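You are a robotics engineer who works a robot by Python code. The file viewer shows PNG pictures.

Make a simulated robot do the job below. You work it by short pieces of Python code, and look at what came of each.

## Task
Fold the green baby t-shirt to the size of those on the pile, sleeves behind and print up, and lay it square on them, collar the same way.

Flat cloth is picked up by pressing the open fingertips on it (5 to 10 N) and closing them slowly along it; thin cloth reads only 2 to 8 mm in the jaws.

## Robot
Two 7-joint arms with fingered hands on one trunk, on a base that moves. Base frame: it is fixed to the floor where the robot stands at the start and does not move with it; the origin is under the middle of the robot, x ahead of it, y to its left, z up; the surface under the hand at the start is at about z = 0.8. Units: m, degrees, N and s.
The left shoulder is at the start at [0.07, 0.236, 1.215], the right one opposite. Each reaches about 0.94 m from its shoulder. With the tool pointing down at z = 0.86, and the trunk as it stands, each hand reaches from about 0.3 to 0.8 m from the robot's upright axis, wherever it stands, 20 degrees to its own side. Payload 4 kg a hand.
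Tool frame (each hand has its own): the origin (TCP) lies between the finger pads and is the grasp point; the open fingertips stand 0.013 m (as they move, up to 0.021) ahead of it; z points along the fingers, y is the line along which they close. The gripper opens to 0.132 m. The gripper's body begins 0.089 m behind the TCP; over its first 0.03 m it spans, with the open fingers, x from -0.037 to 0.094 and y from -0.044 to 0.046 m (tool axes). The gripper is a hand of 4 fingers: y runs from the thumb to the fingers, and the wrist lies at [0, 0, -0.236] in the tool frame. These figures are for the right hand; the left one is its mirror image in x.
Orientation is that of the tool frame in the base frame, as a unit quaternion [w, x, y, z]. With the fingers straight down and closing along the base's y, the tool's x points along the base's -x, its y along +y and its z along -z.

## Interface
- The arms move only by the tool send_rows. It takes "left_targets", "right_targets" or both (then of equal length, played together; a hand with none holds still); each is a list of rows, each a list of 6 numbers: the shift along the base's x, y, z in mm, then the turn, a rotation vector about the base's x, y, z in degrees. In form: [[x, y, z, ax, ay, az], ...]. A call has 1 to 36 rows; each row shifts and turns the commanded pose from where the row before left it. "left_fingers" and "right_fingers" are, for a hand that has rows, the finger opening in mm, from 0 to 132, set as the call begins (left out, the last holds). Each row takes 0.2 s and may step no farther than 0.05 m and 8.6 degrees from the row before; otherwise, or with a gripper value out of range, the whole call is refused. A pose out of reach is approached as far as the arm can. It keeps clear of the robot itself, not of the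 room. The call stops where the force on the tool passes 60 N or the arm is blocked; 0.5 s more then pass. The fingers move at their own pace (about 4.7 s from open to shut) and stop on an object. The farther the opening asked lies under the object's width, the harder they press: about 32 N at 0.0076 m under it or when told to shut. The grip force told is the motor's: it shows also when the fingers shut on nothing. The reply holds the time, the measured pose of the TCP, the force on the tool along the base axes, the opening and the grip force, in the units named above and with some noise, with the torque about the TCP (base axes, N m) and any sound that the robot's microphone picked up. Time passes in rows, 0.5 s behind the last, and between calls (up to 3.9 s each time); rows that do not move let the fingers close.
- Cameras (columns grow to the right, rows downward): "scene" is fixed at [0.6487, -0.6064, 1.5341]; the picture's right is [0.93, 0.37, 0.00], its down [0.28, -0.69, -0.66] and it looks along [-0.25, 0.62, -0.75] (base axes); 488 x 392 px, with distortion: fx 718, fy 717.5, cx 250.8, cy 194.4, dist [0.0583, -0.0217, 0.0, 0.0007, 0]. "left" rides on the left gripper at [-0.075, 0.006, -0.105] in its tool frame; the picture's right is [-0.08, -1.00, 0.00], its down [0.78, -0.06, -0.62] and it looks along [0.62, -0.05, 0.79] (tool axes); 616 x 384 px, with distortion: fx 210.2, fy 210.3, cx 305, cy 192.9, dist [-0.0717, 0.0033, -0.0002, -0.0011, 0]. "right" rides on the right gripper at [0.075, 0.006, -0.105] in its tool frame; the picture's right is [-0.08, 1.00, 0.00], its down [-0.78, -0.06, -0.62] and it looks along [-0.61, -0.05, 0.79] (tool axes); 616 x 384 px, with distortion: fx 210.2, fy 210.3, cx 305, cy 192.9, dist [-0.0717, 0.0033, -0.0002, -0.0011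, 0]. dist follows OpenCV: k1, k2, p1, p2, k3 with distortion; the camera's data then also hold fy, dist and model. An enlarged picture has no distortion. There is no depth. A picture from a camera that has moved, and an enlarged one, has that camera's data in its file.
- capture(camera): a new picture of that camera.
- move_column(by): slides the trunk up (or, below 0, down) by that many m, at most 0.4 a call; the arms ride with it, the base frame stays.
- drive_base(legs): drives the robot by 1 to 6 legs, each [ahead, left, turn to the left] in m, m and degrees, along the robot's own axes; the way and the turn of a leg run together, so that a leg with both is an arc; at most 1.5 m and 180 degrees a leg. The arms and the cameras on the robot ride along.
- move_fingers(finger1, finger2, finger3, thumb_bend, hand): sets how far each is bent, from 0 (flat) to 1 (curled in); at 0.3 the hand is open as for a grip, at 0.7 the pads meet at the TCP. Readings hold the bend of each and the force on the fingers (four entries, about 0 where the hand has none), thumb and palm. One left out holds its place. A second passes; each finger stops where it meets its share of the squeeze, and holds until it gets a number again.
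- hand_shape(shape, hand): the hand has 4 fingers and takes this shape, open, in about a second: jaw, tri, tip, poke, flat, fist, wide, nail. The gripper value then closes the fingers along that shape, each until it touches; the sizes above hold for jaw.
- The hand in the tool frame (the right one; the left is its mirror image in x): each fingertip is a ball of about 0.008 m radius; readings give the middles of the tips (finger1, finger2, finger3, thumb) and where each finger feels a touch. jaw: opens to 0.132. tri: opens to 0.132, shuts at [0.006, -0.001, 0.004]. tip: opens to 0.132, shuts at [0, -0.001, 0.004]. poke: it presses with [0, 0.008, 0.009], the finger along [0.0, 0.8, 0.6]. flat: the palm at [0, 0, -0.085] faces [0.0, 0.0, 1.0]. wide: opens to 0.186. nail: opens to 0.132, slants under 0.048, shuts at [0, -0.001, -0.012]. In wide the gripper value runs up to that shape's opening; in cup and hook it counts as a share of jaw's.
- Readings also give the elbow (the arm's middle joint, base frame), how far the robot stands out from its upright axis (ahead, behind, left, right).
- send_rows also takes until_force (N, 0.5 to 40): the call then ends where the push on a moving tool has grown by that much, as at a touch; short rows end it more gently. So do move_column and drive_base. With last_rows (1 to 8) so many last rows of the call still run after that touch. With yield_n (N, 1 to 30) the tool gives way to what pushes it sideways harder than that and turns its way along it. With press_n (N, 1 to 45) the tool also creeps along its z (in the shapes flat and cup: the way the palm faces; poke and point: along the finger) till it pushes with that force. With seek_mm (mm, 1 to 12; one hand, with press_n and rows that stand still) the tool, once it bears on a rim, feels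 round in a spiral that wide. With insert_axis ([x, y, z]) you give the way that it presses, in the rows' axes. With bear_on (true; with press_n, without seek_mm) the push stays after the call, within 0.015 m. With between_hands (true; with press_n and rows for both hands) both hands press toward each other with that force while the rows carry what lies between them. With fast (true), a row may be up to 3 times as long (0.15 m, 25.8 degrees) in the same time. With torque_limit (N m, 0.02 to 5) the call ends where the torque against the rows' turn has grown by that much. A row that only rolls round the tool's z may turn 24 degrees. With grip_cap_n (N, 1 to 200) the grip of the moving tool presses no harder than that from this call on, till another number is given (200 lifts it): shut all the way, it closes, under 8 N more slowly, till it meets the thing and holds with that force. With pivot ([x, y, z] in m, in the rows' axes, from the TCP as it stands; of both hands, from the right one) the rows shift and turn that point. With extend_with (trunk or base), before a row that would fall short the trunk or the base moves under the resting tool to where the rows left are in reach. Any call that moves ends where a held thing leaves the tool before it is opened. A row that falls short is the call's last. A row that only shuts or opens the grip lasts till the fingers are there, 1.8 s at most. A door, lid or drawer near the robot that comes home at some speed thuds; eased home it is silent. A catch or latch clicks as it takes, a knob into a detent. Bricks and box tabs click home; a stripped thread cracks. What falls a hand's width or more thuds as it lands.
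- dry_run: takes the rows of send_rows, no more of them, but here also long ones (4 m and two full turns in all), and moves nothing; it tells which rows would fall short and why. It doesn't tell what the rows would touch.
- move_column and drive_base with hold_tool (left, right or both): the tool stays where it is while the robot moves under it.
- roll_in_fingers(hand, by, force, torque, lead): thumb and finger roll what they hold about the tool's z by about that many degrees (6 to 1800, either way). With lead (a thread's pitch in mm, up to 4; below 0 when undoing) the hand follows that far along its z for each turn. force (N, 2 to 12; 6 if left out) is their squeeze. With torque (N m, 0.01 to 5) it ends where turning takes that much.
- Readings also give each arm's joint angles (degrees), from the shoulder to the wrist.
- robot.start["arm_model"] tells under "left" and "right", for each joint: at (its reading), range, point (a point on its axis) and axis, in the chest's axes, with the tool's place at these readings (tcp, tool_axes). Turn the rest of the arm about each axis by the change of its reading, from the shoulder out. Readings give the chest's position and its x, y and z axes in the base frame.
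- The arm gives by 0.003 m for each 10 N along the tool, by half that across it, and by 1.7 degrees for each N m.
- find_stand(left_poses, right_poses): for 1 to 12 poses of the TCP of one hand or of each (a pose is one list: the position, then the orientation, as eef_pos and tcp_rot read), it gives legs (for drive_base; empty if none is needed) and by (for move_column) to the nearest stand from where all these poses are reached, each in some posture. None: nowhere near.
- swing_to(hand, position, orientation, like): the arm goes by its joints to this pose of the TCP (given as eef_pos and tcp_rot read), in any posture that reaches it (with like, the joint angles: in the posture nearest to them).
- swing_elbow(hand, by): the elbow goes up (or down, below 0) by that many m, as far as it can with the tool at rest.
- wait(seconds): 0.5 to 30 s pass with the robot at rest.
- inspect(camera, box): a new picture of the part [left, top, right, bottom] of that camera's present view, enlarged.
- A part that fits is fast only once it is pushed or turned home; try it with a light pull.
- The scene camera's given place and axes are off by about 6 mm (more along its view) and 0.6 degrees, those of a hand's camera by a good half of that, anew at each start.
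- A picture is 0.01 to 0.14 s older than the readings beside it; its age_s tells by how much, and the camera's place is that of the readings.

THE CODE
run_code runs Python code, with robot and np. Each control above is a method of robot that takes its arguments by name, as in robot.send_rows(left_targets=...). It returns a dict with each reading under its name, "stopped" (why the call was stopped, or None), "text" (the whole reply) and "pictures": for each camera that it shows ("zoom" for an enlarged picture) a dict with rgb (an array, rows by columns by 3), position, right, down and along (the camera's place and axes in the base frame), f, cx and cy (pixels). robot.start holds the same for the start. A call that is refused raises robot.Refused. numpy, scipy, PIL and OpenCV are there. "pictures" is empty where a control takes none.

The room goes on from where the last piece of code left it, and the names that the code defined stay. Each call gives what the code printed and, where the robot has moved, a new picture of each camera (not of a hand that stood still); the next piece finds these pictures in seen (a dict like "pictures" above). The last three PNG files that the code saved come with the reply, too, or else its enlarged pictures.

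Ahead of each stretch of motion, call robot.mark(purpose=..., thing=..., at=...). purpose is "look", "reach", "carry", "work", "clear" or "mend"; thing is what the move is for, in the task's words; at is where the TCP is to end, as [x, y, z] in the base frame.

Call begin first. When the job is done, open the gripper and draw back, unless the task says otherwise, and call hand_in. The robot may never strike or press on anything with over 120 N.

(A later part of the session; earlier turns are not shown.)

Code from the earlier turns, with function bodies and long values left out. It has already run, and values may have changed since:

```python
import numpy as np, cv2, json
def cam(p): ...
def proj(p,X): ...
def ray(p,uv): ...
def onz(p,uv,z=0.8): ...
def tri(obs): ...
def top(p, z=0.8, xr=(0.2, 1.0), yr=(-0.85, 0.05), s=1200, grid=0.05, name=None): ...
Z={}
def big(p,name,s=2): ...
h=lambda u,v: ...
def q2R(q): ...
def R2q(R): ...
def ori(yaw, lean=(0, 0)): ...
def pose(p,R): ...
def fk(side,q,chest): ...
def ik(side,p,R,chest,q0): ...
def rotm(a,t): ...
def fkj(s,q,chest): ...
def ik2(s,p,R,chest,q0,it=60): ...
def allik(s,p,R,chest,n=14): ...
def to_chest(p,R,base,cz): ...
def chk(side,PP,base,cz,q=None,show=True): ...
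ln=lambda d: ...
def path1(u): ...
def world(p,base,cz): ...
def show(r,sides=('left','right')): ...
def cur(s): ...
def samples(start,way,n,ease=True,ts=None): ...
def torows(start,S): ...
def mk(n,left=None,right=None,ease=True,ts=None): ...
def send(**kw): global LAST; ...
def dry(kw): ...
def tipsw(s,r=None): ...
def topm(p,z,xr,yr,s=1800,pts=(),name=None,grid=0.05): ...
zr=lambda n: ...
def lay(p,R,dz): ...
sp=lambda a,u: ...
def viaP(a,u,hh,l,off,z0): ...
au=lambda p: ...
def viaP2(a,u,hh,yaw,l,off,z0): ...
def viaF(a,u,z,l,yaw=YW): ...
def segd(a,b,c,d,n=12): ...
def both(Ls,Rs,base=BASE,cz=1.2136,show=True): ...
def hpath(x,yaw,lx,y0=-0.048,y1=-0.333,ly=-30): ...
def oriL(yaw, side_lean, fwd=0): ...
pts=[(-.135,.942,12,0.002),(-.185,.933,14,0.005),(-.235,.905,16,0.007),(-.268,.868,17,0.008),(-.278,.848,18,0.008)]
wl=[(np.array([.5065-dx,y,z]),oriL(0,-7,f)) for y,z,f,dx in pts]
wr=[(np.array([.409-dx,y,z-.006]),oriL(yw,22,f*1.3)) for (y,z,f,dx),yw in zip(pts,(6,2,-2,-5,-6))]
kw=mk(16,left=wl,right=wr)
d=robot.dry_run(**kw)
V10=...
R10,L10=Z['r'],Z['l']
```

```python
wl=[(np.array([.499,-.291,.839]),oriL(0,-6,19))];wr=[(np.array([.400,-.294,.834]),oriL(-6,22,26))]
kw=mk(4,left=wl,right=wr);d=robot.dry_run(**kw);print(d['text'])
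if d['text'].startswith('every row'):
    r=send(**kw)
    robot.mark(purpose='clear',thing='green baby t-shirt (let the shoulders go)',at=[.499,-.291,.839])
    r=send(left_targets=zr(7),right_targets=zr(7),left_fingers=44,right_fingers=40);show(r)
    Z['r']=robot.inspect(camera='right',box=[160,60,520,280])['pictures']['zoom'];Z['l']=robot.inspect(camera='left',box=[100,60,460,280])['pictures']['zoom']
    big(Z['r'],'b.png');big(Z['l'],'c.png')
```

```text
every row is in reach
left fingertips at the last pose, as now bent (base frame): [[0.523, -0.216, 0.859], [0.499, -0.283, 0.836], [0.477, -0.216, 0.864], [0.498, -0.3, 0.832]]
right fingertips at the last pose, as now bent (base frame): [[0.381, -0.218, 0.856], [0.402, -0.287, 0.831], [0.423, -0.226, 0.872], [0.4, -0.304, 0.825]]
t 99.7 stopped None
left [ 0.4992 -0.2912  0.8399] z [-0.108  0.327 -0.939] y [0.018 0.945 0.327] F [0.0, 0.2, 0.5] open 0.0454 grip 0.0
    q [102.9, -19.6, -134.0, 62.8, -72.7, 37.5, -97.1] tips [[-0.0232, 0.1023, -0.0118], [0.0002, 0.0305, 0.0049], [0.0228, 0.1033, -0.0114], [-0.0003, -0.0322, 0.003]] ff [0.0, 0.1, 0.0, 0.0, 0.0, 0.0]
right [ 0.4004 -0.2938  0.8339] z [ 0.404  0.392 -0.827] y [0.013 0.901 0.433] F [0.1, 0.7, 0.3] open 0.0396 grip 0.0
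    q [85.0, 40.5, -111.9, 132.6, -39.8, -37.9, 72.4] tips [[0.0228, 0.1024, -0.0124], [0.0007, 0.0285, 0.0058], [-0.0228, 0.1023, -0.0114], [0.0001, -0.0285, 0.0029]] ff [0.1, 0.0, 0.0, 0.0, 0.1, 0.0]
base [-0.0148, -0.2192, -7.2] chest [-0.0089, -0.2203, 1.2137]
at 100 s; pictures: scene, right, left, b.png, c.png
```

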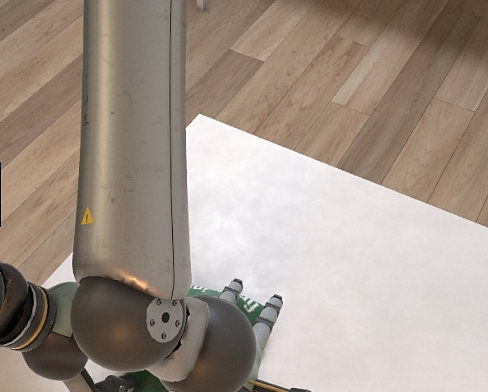

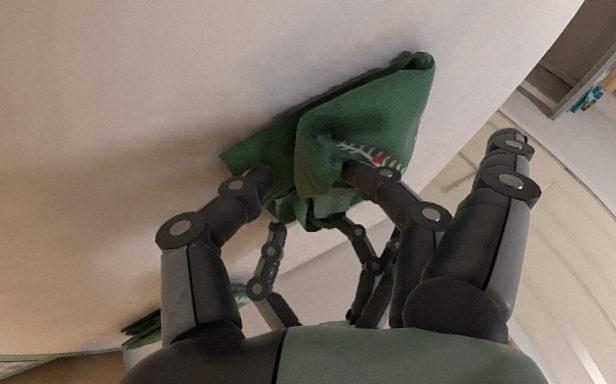

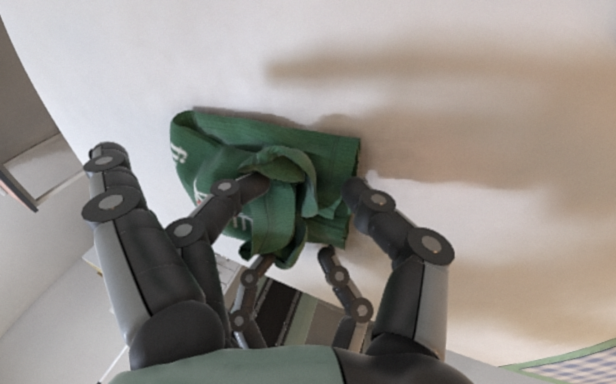

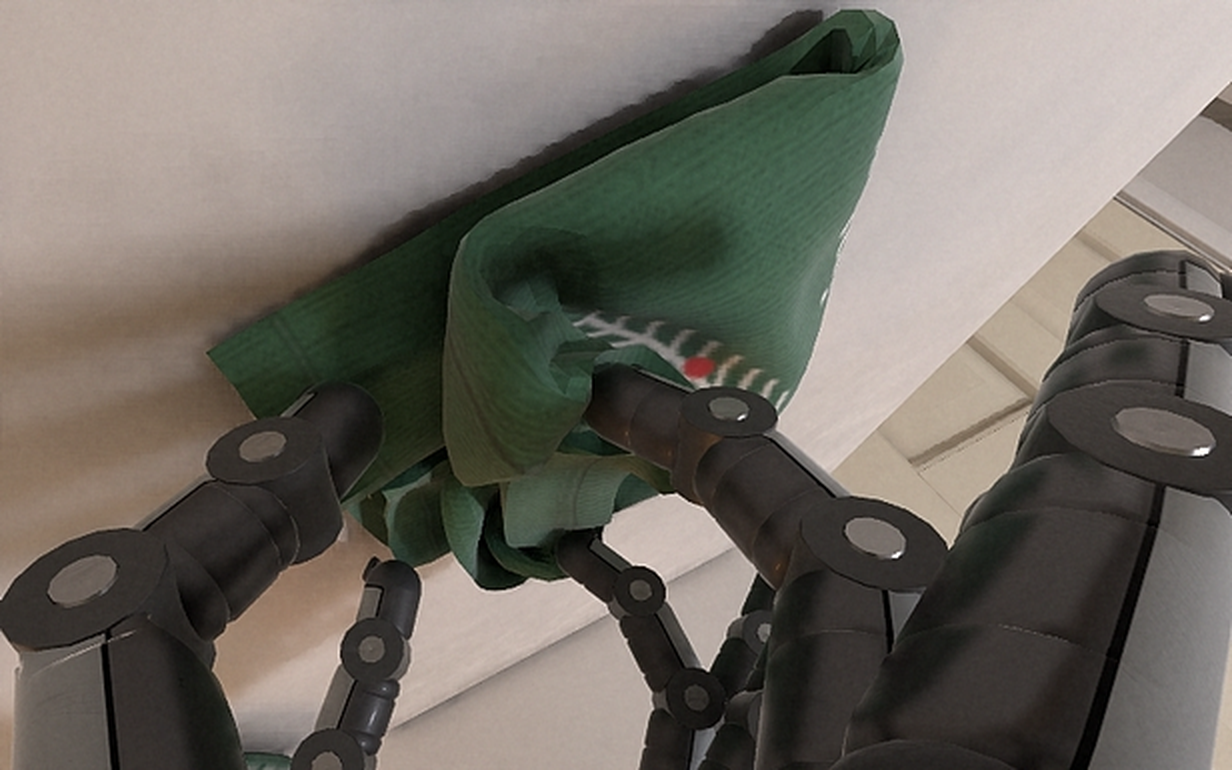

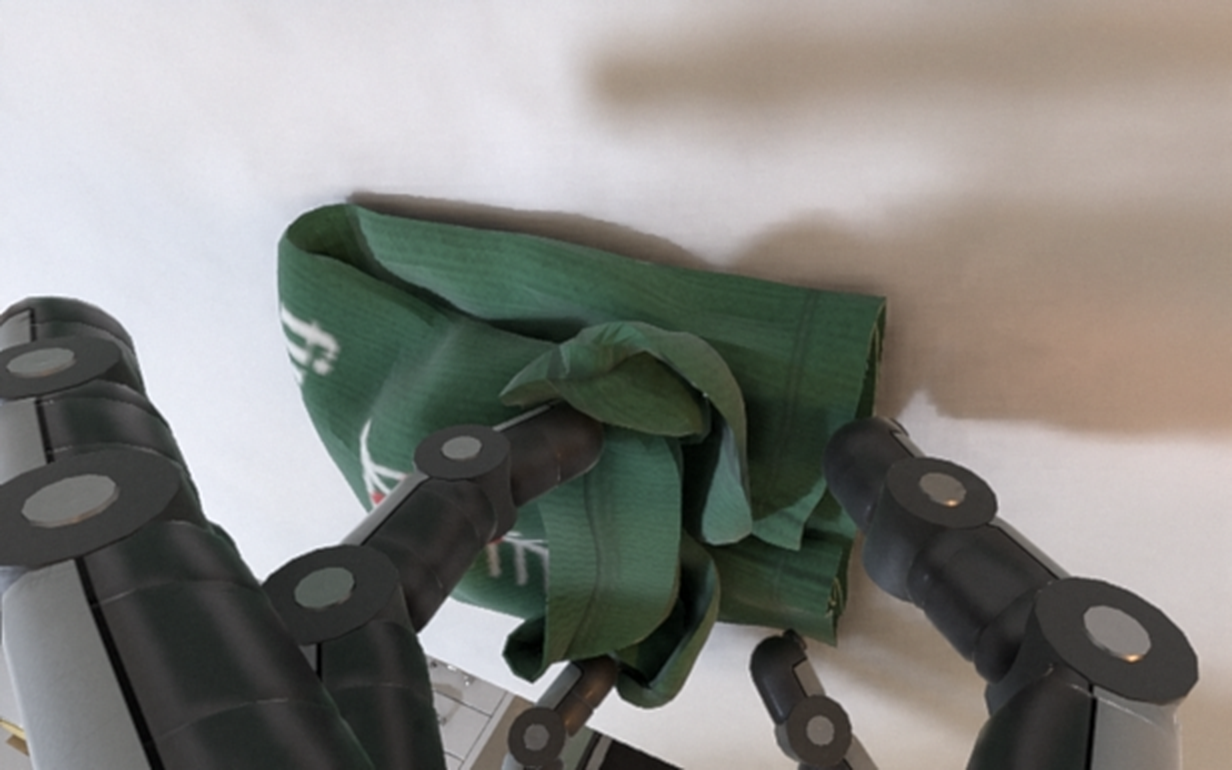

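```python
wl=[(np.array([.499,-.325,.838]),oriL(0,-5,10)),(np.array([.499,-.358,.834]),oriL(0,-4,4))]
wr=[(np.array([.402,-.33,.831]),oriL(-4,24,16)),(np.array([.402,-.363,.828]),oriL(-2,25,12))]
kw=mk(11,left=wl,right=wr);d=robot.dry_run(**kw);print(d['text'])
if d['text'].startswith('every row'):
    robot.mark(purpose='work',thing='green baby t-shirt (roll the collar out flat)',at=[.499,-.358,.834])
    r=send(**kw);show(r)
    Z['r']=robot.inspect(camera='right',box=[240,60,560,280])['pictures']['zoom'];Z['l']=robot.inspect(camera='left',box=[60,60,420,280])['pictures']['zoom']
    big(Z['r'],'b.png');big(Z['l'],'c.png')
```

```text
every row is in reach
left fingertips at the last pose, as now bent (base frame): [[0.523, -0.256, 0.851], [0.499, -0.328, 0.83], [0.477, -0.256, 0.854], [0.499, -0.389, 0.828]]
right fingertips at the last pose, as now bent (base frame): [[0.374, -0.264, 0.849], [0.403, -0.334, 0.828], [0.416, -0.266, 0.868], [0.403, -0.392, 0.819]]
t 102.5 stopped None
left [ 0.4988 -0.3575  0.8336] z [-0.07   0.074 -0.995] y [0.005 0.997 0.074] F [0.0, 0.2, 0.2] open 0.0454 grip 0.1
    q [101.7, -13.1, -124.5, 68.3, -63.0, 27.6, -90.5] tips [[-0.0232, 0.1023, -0.0118], [0.0002, 0.0305, 0.0049], [0.0228, 0.1033, -0.0114], [-0.0003, -0.0322, 0.003]] ff [0.1, 0.0, 0.1, 0.0, 0.0, 0.0]
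right [ 0.4015 -0.3632  0.8274] z [ 0.427  0.185 -0.885] y [-0.01  0.98  0.2 ] F [0.0, 0.8, 0.4] open 0.0396 grip 0.0
    q [91.3, 39.5, -115.6, 134.2, -54.1, -39.9, 78.5] tips [[0.0228, 0.1024, -0.0124], [0.0007, 0.0285, 0.0058], [-0.0228, 0.1023, -0.0114], [-0.0003, -0.029, 0.0029]] ff [0.1, 0.1, 0.0, 0.0, 0.1, 0.1]
base [-0.0148, -0.2192, -7.2] chest [-0.0089, -0.2204, 1.2137]
at 102 s; pictures: scene, right, left, b.png, c.png
```

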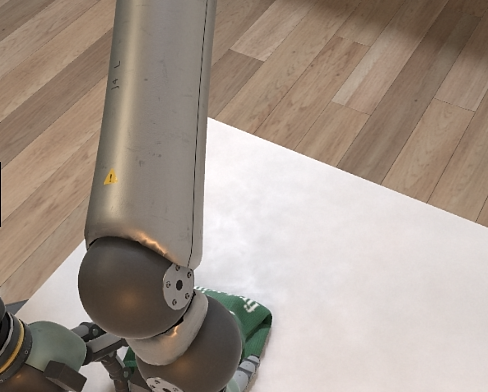

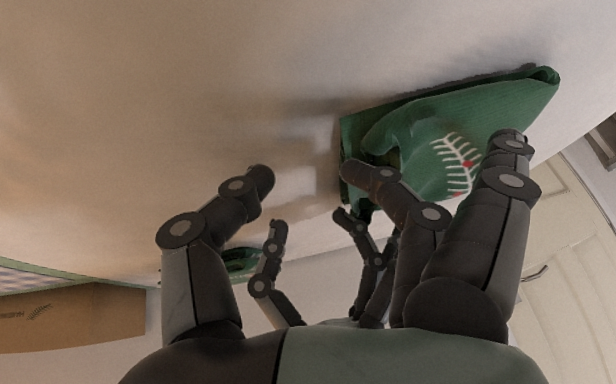

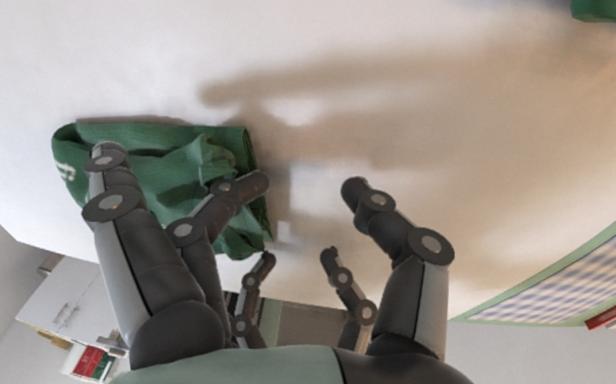

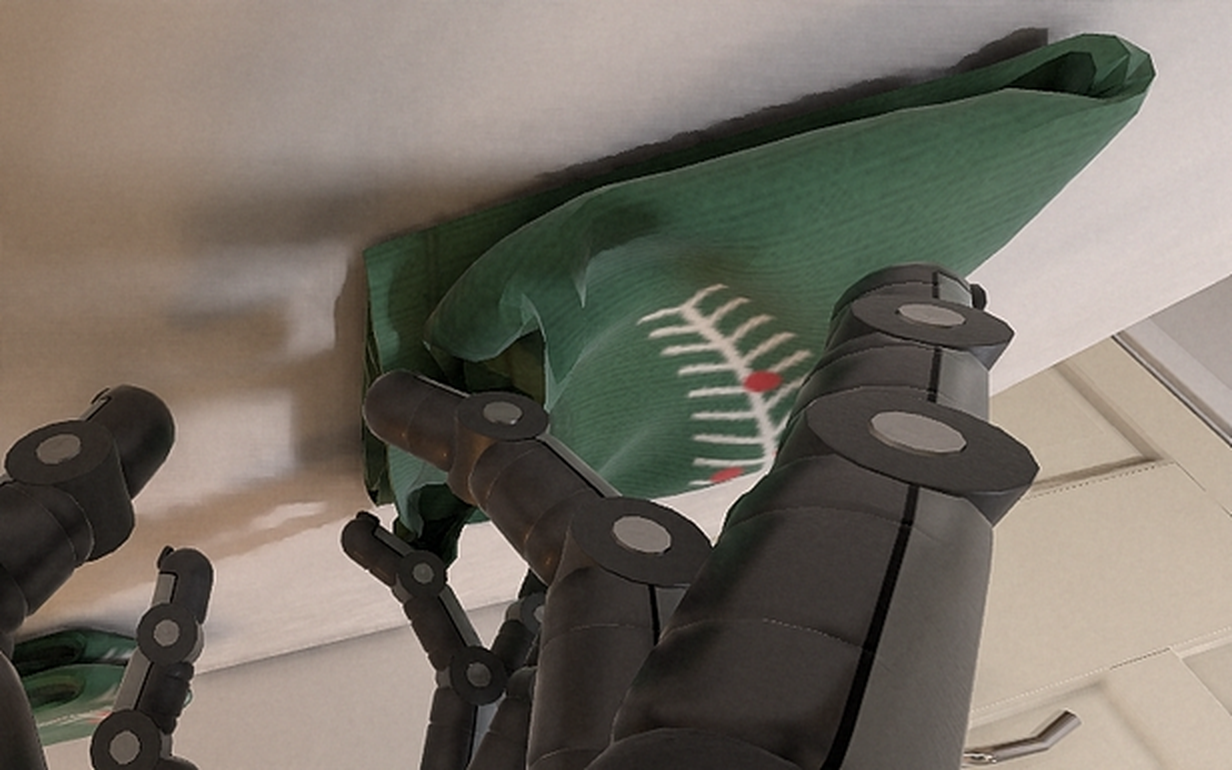

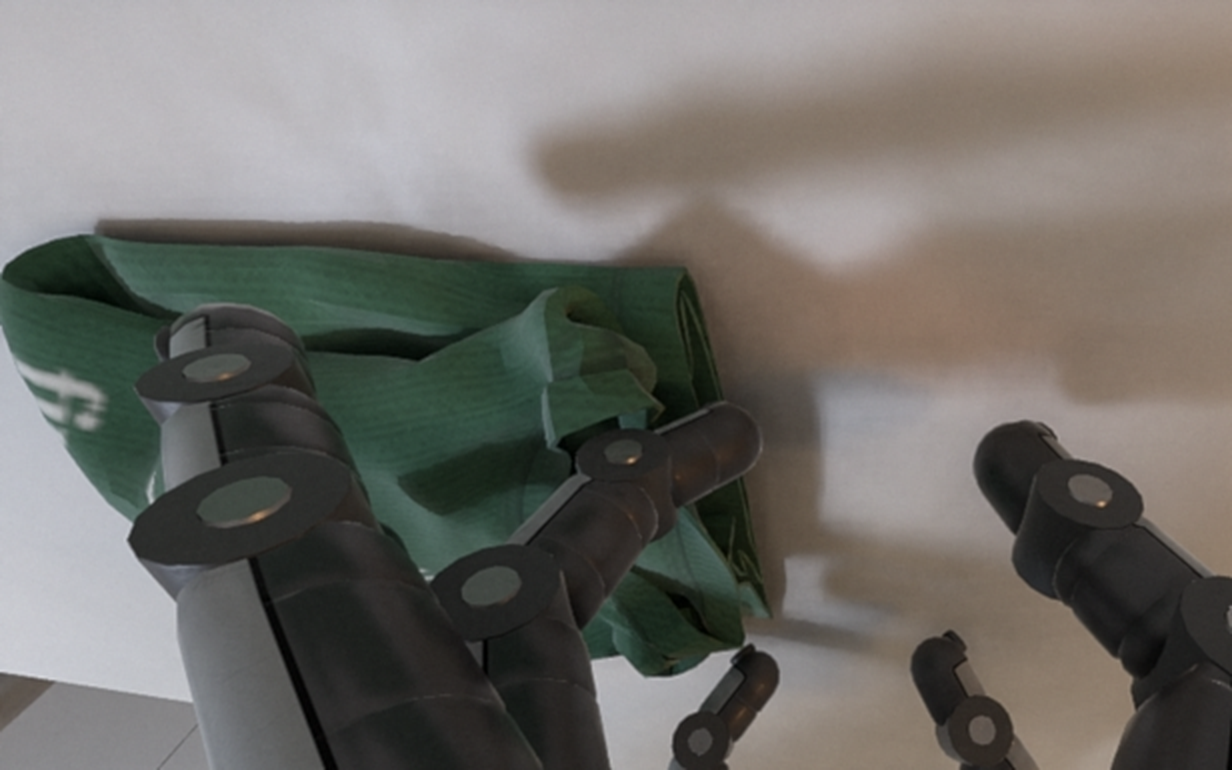

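```python
pl,Rl=cur('left');pr,Rr=cur('right');n=18
SL=samples(cur('left'),[(pl+[0.002,0,0.04],oriL(0,-4,2)),(np.array([.505,-.27,.925]),oriL(25,-8,0)),(np.array([.47,-.185,.925]),oriL(60,-10,0)),(np.array([.43,-.17,.915]),oriL(90,-10,0))],n,ts=[0,.18,.45,.75,1])
SR=samples(cur('right'),[(pr+[0,-0.004,0.04],oriL(0,25,10)),(np.array([.40,-.37,.915]),oriL(25,22,6)),(np.array([.405,-.36,.92]),oriL(60,16,2)),(np.array([.42,-.335,.91]),oriL(90,12,0))],n,ts=[0,.18,.45,.75,1])
both(SL[1::3],SR[1::3])
kw=dict(left_targets=torows(cur('left'),SL),right_targets=torows(cur('right'),SR));d=robot.dry_run(**kw);print(d['text'])
if d['text'].startswith('every row'):
    robot.mark(purpose='reach',thing='folded green baby t-shirt (its near edge)',at=[.43,-.17,.915])
    r=send(**kw);show(r)
    V11={k:robot.capture(camera=k)['pictures'][k] for k in ('scene','left','right')}
    Z['r']=robot.inspect(camera='right',box=[170,90,420,290])['pictures']['zoom'];Z['l']=robot.inspect(camera='left',box=[220,90,470,290])['pictures']['zoom'];Z['s']=robot.inspect(camera='scene',box=[100,250,300,392])['pictures']['zoom']
    big(Z['s'],'a.png');big(Z['r'],'b.png');big(Z['l'],'c.png')
```

```text
L [ 102.  -11. -122.   68.  -66.   27.  -92.] 0.0 12  R [  92.   40. -112.  135.  -58.  -37.   80.] 0.0 9 dist [0.179 0.179 0.153]
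  L [ 106.   -8. -120.   73.  -65.   29.  -86.] 0.0 15  R [  95.   42. -108.  137.  -63.  -30.   77.] 0.0 7 dist [0.191 0.191 0.157]
  L [ 111.    9. -117.   88.  -64.   29.  -70.] 0.0 20  R [  99.   46. -102.  136.  -64.  -16.   57.] 0.0 8 dist [0.26  0.253 0.197]
  L [ 110.   25. -115.  103.  -64.   21.  -47.] 0.0 20  R [ 100.   45. -102.  131.  -64.   -4.   31.] 0.0 13 dist [0.301 0.281 0.23 ]
  L [ 110.   34. -112.  114.  -64.   14.  -23.] 0.0 20  R [ 103.   39. -105.  124.  -64.    4.    9.] 0.0 20 dist [0.305 0.278 0.23 ]
  L [ 109.   37. -111.  122.  -64.    8.   -2.] 0.0 20  R [ 104.   33. -107.  118.  -64.    8.   -8.] 0.0 20 dist [0.286 0.257 0.211]
every row is in reach
left fingertips at the last pose, as now bent (base frame): [[0.327, -0.146, 0.923], [0.4, -0.171, 0.91], [0.327, -0.191, 0.93], [0.462, -0.171, 0.912]]
right fingertips at the last pose, as now bent (base frame): [[0.317, -0.36, 0.917], [0.391, -0.334, 0.904], [0.316, -0.315, 0.927], [0.449, -0.334, 0.907]]
t 107.2 stopped None
left [ 0.4307 -0.1706  0.915 ] z [ 0.    -0.172 -0.985] y [-1.    -0.001  0.   ] F [-0.3, 0.1, 0.0] open 0.0454 grip 0.0
    q [104.1, 38.0, -104.8, 123.7, -68.8, 5.3, 2.9] tips [[-0.0232, 0.1023, -0.0118], [0.0002, 0.0305, 0.0049], [0.0228, 0.1033, -0.0114], [-0.0003, -0.0322, 0.003]] ff [0.1, 0.0, 0.0, 0.0, 0.1, 0.0]
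right [ 0.4197 -0.3353  0.9104] z [-0.002  0.204 -0.979] y [-1.    -0.004  0.001] F [-0.2, 0.2, 0.2] open 0.0396 grip 0.1
    q [107.4, 31.1, -110.7, 118.1, -61.3, 9.8, -9.9] tips [[0.0228, 0.1024, -0.0124], [0.0007, 0.0285, 0.0058], [-0.0228, 0.1023, -0.0114], [-0.0003, -0.029, 0.0029]] ff [0.1, 0.0, 0.0, 0.1, 0.0, 0.0]
base [-0.0148, -0.2192, -7.2] chest [-0.0089, -0.2186, 1.2139]
at 107 s; pictures: scene, right, left, a.png, b.png, c.png
```

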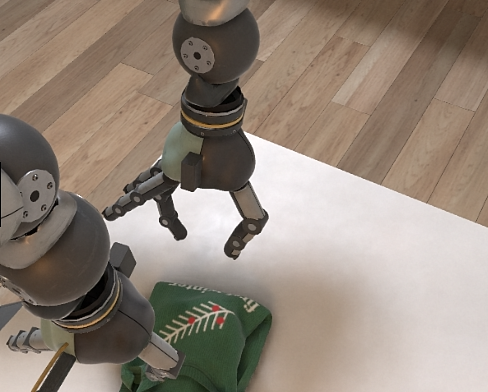

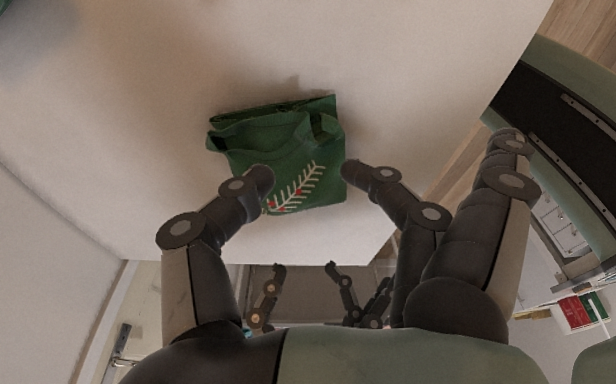

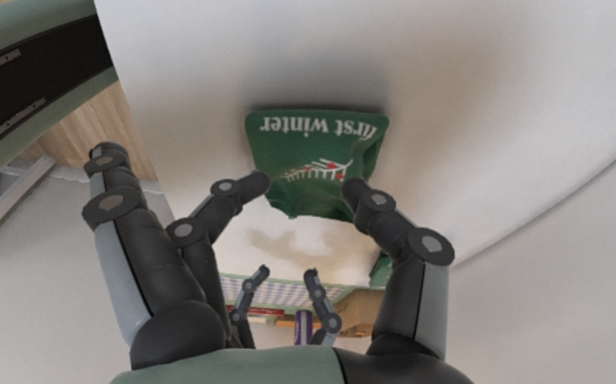

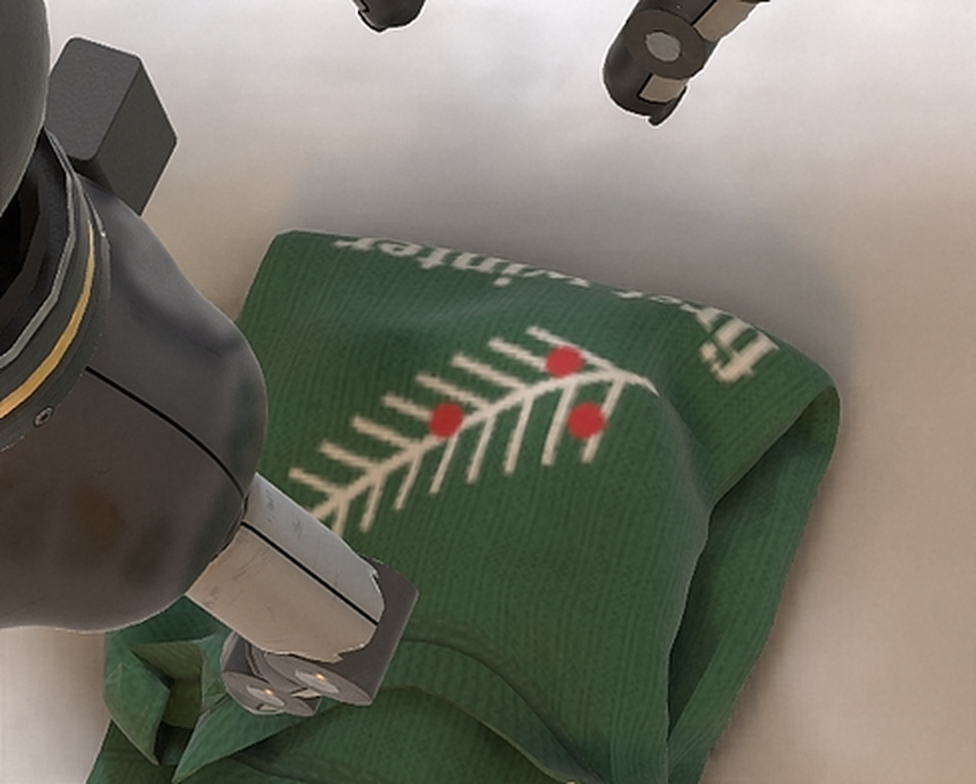

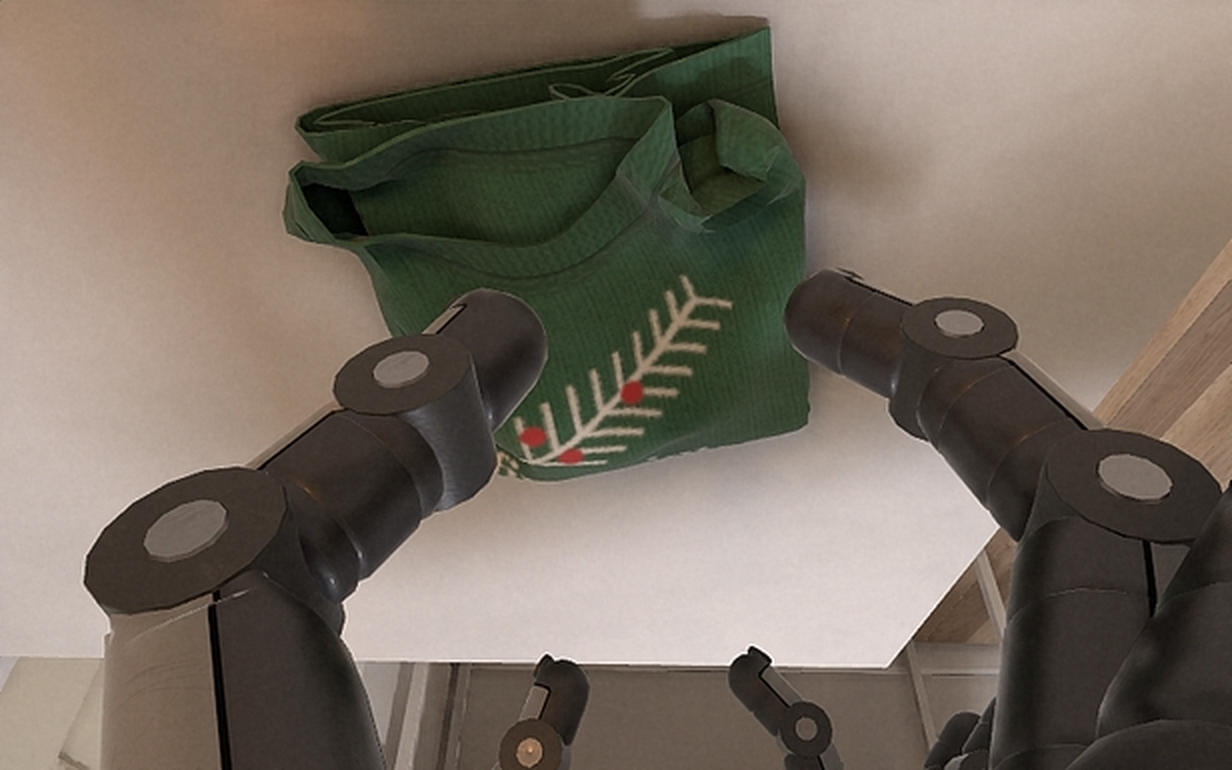

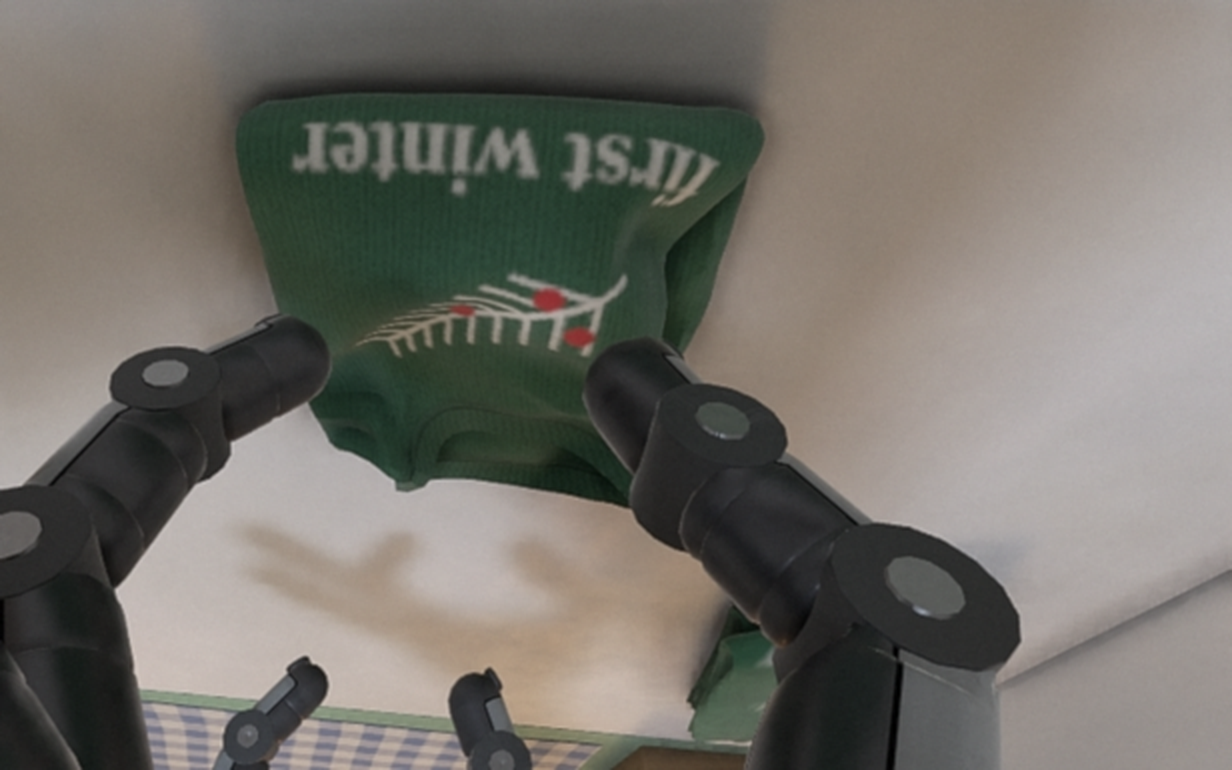

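```python
S11,R11,L11=Z['s'],Z['r'],Z['l']
FF={'dot1':((587,422),(533,437),(579,338)),'dot2':((563,362),(570,457),(549,300)),'dot3':((447,420),(632,393),(463,311)),'tipN':((177,782),(668,100),(403,490)),'neckC':((430,688),(545,247),(462,432)),'foldN':((278,235),(806,425),(240,125)),'foldF':((838,395),None,(764,135)),'shN':((158,762),(712,102),None),'stem':((655,392),(497,452),(625,276))}
for k,(a,b,c) in FF.items():
    obs=[(p,h(*u)) for p,u in ((S11,a),(R11,b),(L11,c)) if u]
    X,e=tri(obs);print(k,X,e)
print('hem',onz(R11,[h(769,27),h(297,122)],0.802))
print('tipF',onz(R11,[h(300,162),h(285,225)],0.83))
for k,n_ in (('scene','a'),('left','b'),('right','c')): topm(V11[k],0.82,(0.33,0.57),(-0.38,-0.12),s=3000,name=n_+'.png',grid=0.02)
```

```text
dot1 [ 0.4662 -0.2284  0.8453] [0.0063, 0.0036, 0.005]
dot2 [ 0.4553 -0.2157  0.8448] [0.007, 0.0037, 0.005]
dot3 [ 0.4328 -0.233   0.8322] [0.0068, 0.0033, 0.005]
tipN [ 0.4158 -0.3346  0.8293] [0.0065, 0.0025, 0.0062]
neckC [ 0.4483 -0.294   0.828 ] [0.0031, 0.0044, 0.0057]
foldN [ 0.3676 -0.1888  0.8133] [0.0083, 0.0031, 0.0053]
foldF [ 0.5087 -0.1784  0.8172] [0.0053, 0.0053]
shN [ 0.4039 -0.3314  0.8265] [0.003, 0.003]
stem [ 0.4782 -0.212   0.8386] [0.0088, 0.0065, 0.0038]
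hem [[ 0.3894 -0.3397  0.802 ]
 [ 0.5173 -0.3244  0.802 ]]
tipF [[ 0.5063 -0.3291  0.83  ]
 [ 0.5182 -0.3112  0.83  ]]
at 107 s; pictures: a.png, b.png, c.png
```

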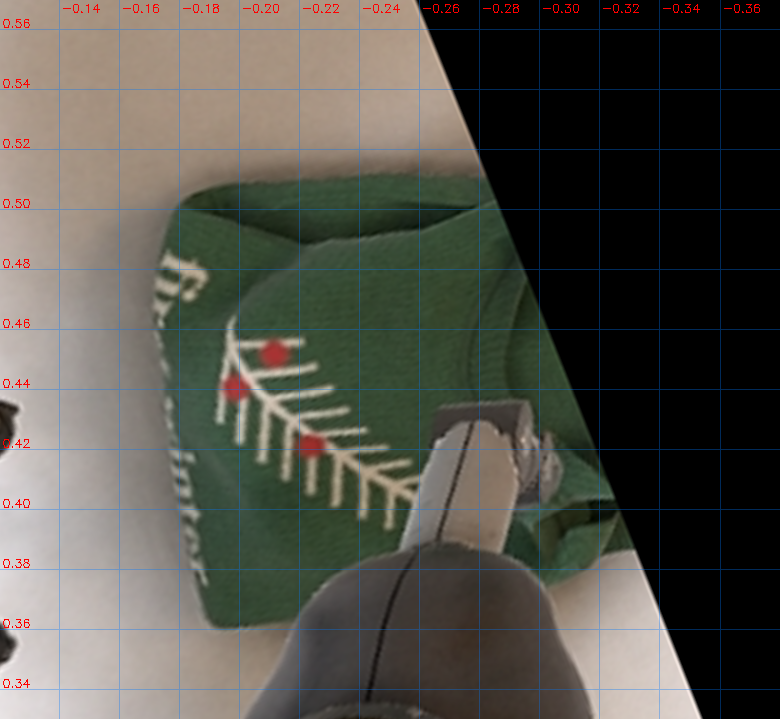

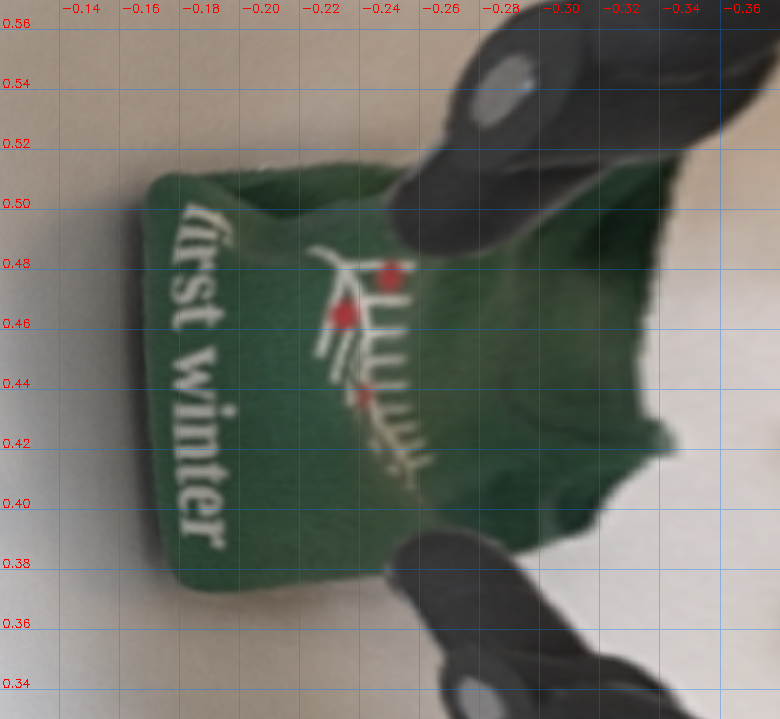

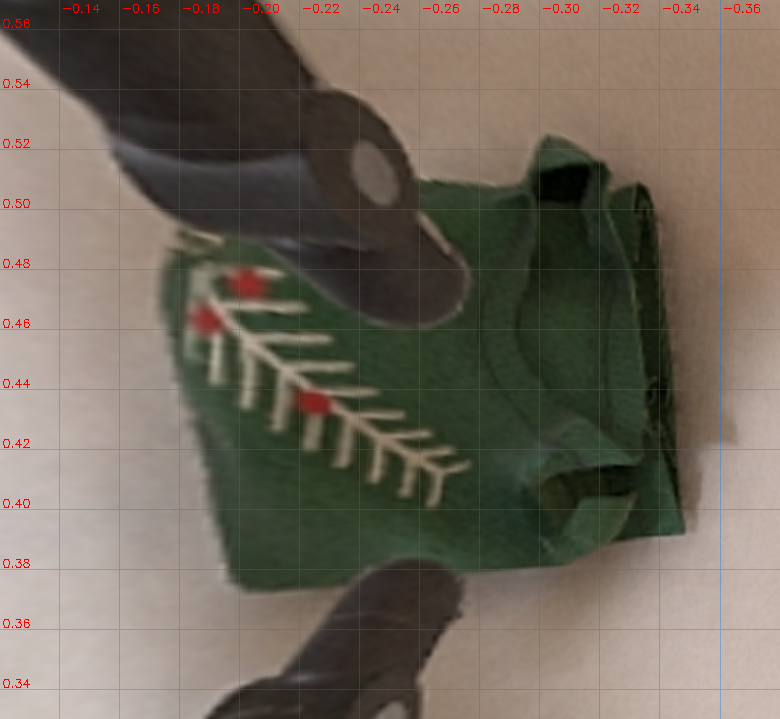

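```python
robot.mark(purpose='work',thing='folded green baby t-shirt (press the fold flat)',at=[.46,-.212,.815])
r=robot.hand_shape(shape='fist',hand='left');LAST=r;show(r,('left',));print(r['left_bend'])
Rp_=oriL(90,-2)
kw=mk(7,left=[(np.array([.458,-.21,.88]),Rp_),(np.array([.46,-.212,.838]),Rp_)]);d=robot.dry_run(**kw);print(d['text'])
if d['text'].startswith('every row'):
    r=send(**kw);show(r,('left',))
    Z['r']=robot.inspect(camera='right',box=[170,90,420,290])['pictures']['zoom'];Z['s']=robot.inspect(camera='scene',box=[100,220,330,392])['pictures']['zoom']
    big(Z['s'],'a.png');big(Z['r'],'b.png')
```

```text
t 108.8 stopped None
left [ 0.4308 -0.1705  0.915 ] z [ 0.    -0.172 -0.985] y [-1.    -0.001  0.   ] F [-0.3, 0.2, 0.0] open 0.0 grip 0.0
    q [104.1, 38.0, -104.8, 123.7, -68.8, 5.2, 2.9] tips [[-0.0231, -0.0404, -0.0994], [0.0001, -0.0045, 0.0051], [0.0224, -0.0394, -0.1028], [-0.0003, -0.0118, -0.0017]] ff [0.0, 0.0, 0.0, 0.1, 0.0, 0.0]
base [-0.0148, -0.2192, -7.2] chest [-0.0089, -0.2185, 1.2139]
[1.0, 0.74, 1.0, 0.39]
every row is in reach
left fingertips at the last pose, as now bent (base frame): [[0.499, -0.186, 0.936], [0.464, -0.212, 0.833], [0.499, -0.232, 0.941], [0.472, -0.212, 0.839]]
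t 110.7 stopped None
left [ 0.4589 -0.2124  0.8377] z [ 0.004 -0.03  -1.   ] y [-1.     0.003 -0.004] F [-0.2, 0.3, 0.3] open 0.0 grip 0.0
    q [100.0, 20.1, -114.3, 107.5, -65.8, 2.4, 2.9] tips [[-0.0231, -0.0404, -0.0994], [-0.0005, -0.0097, 0.0015], [0.0224, -0.0394, -0.1028], [0.0002, -0.0183, -0.0042]] ff [0.0, 0.1, 0.0, 0.0, 0.0, 0.1]
base [-0.0148, -0.2192, -7.2] chest [-0.0087, -0.219, 1.2141]
at 111 s; pictures: scene, left, a.png, b.png
```

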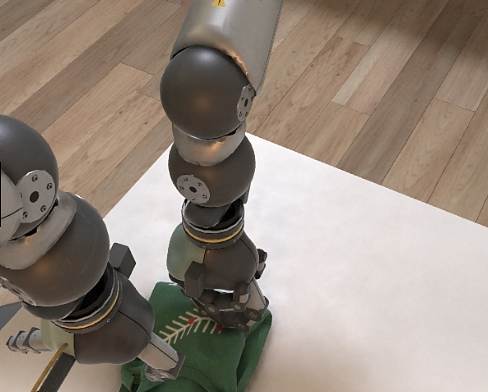

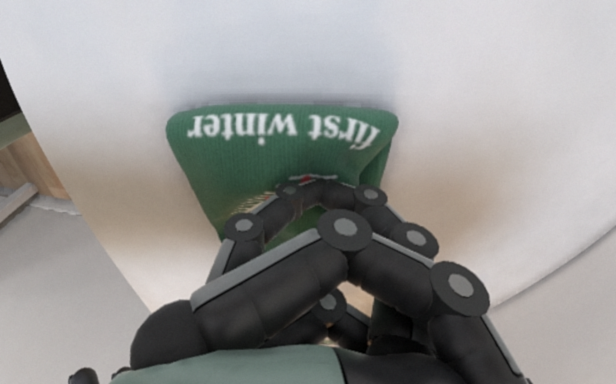

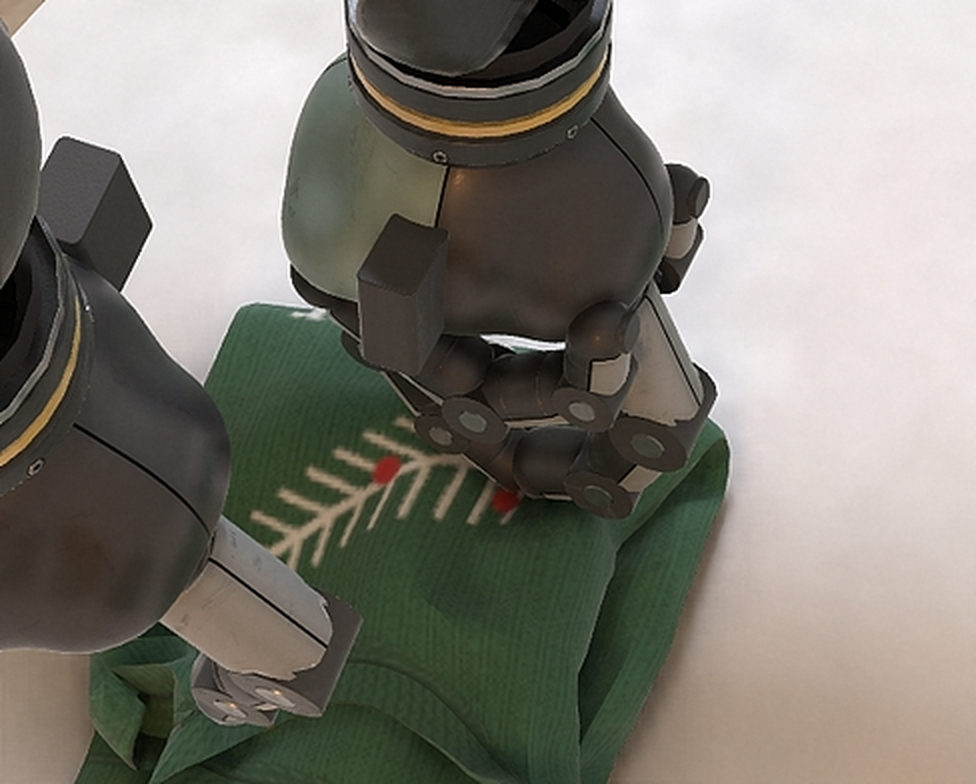

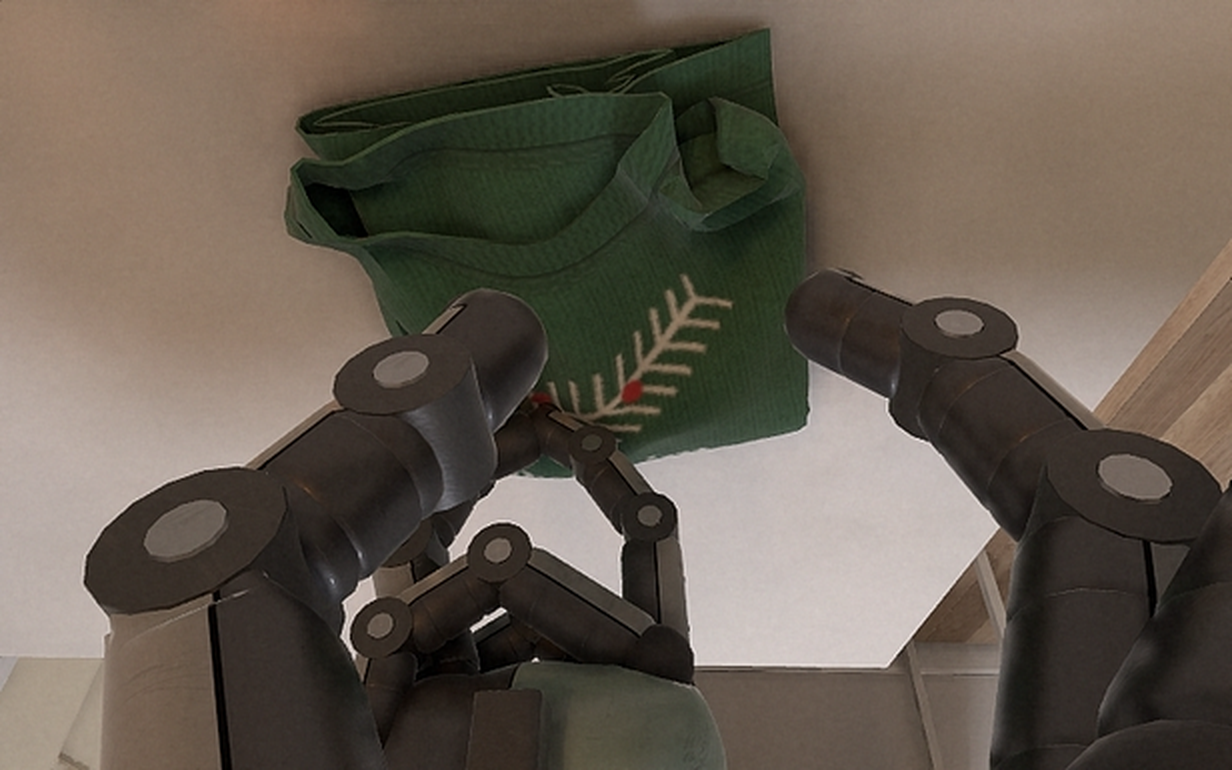

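```python
r=send(left_targets=[[0,0,-3,0,0,0]]*4+zr(7),press_n=10);show(r,('left',))
pl,Rl=cur('left')
r=send(**mk(7,left=[(pl+[0,0,.04],Rl),(np.array([.43,-.175,.905]),oriL(90,-10))]));show(r,('left',))
V12={k:robot.capture(camera=k)['pictures'][k] for k in ('scene','left','right')}
Z['r']=robot.inspect(camera='right',box=[170,90,420,290])['pictures']['zoom'];Z['s']=robot.inspect(camera='scene',box=[100,250,300,392])['pictures']['zoom']
big(Z['s'],'a.png');big(Z['r'],'b.png')
```

```text
t 113.7 stopped None
left [ 0.4599 -0.2126  0.8174] z [ 0.008 -0.031 -0.999] y [-1.     0.003 -0.009] F [-0.8, 1.9, 11.2] open 0.0 grip 0.0
    q [97.7, 19.6, -115.3, 105.9, -64.4, 0.2, 1.8] tips [[-0.0231, -0.0404, -0.0994], [0.0005, -0.0066, 0.0022], [0.0224, -0.0394, -0.1028], [0.0006, -0.0155, -0.0017]] ff [0.0, 0.0, 0.0, 0.1, 0.1, 0.0]
base [-0.0148, -0.2192, -7.2] chest [-0.0099, -0.2189, 1.2141]
t 115.6 stopped None
left [ 0.4298 -0.1749  0.9012] z [-0.006 -0.175 -0.985] y [-1.     0.002  0.006] F [-0.4, 0.0, 0.0] open 0.0 grip 0.1
    q [104.8, 36.5, -108.6, 123.1, -65.5, 4.3, 3.0] tips [[-0.0231, -0.0404, -0.0994], [-0.0004, -0.0078, 0.0024], [0.0224, -0.0394, -0.1028], [0.0001, -0.017, -0.0033]] ff [0.0, 0.0, 0.0, 0.0, 0.1, 0.0]
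base [-0.0148, -0.2192, -7.2] chest [-0.009, -0.2185, 1.214]
at 116 s; pictures: scene, left, a.png, b.png
```

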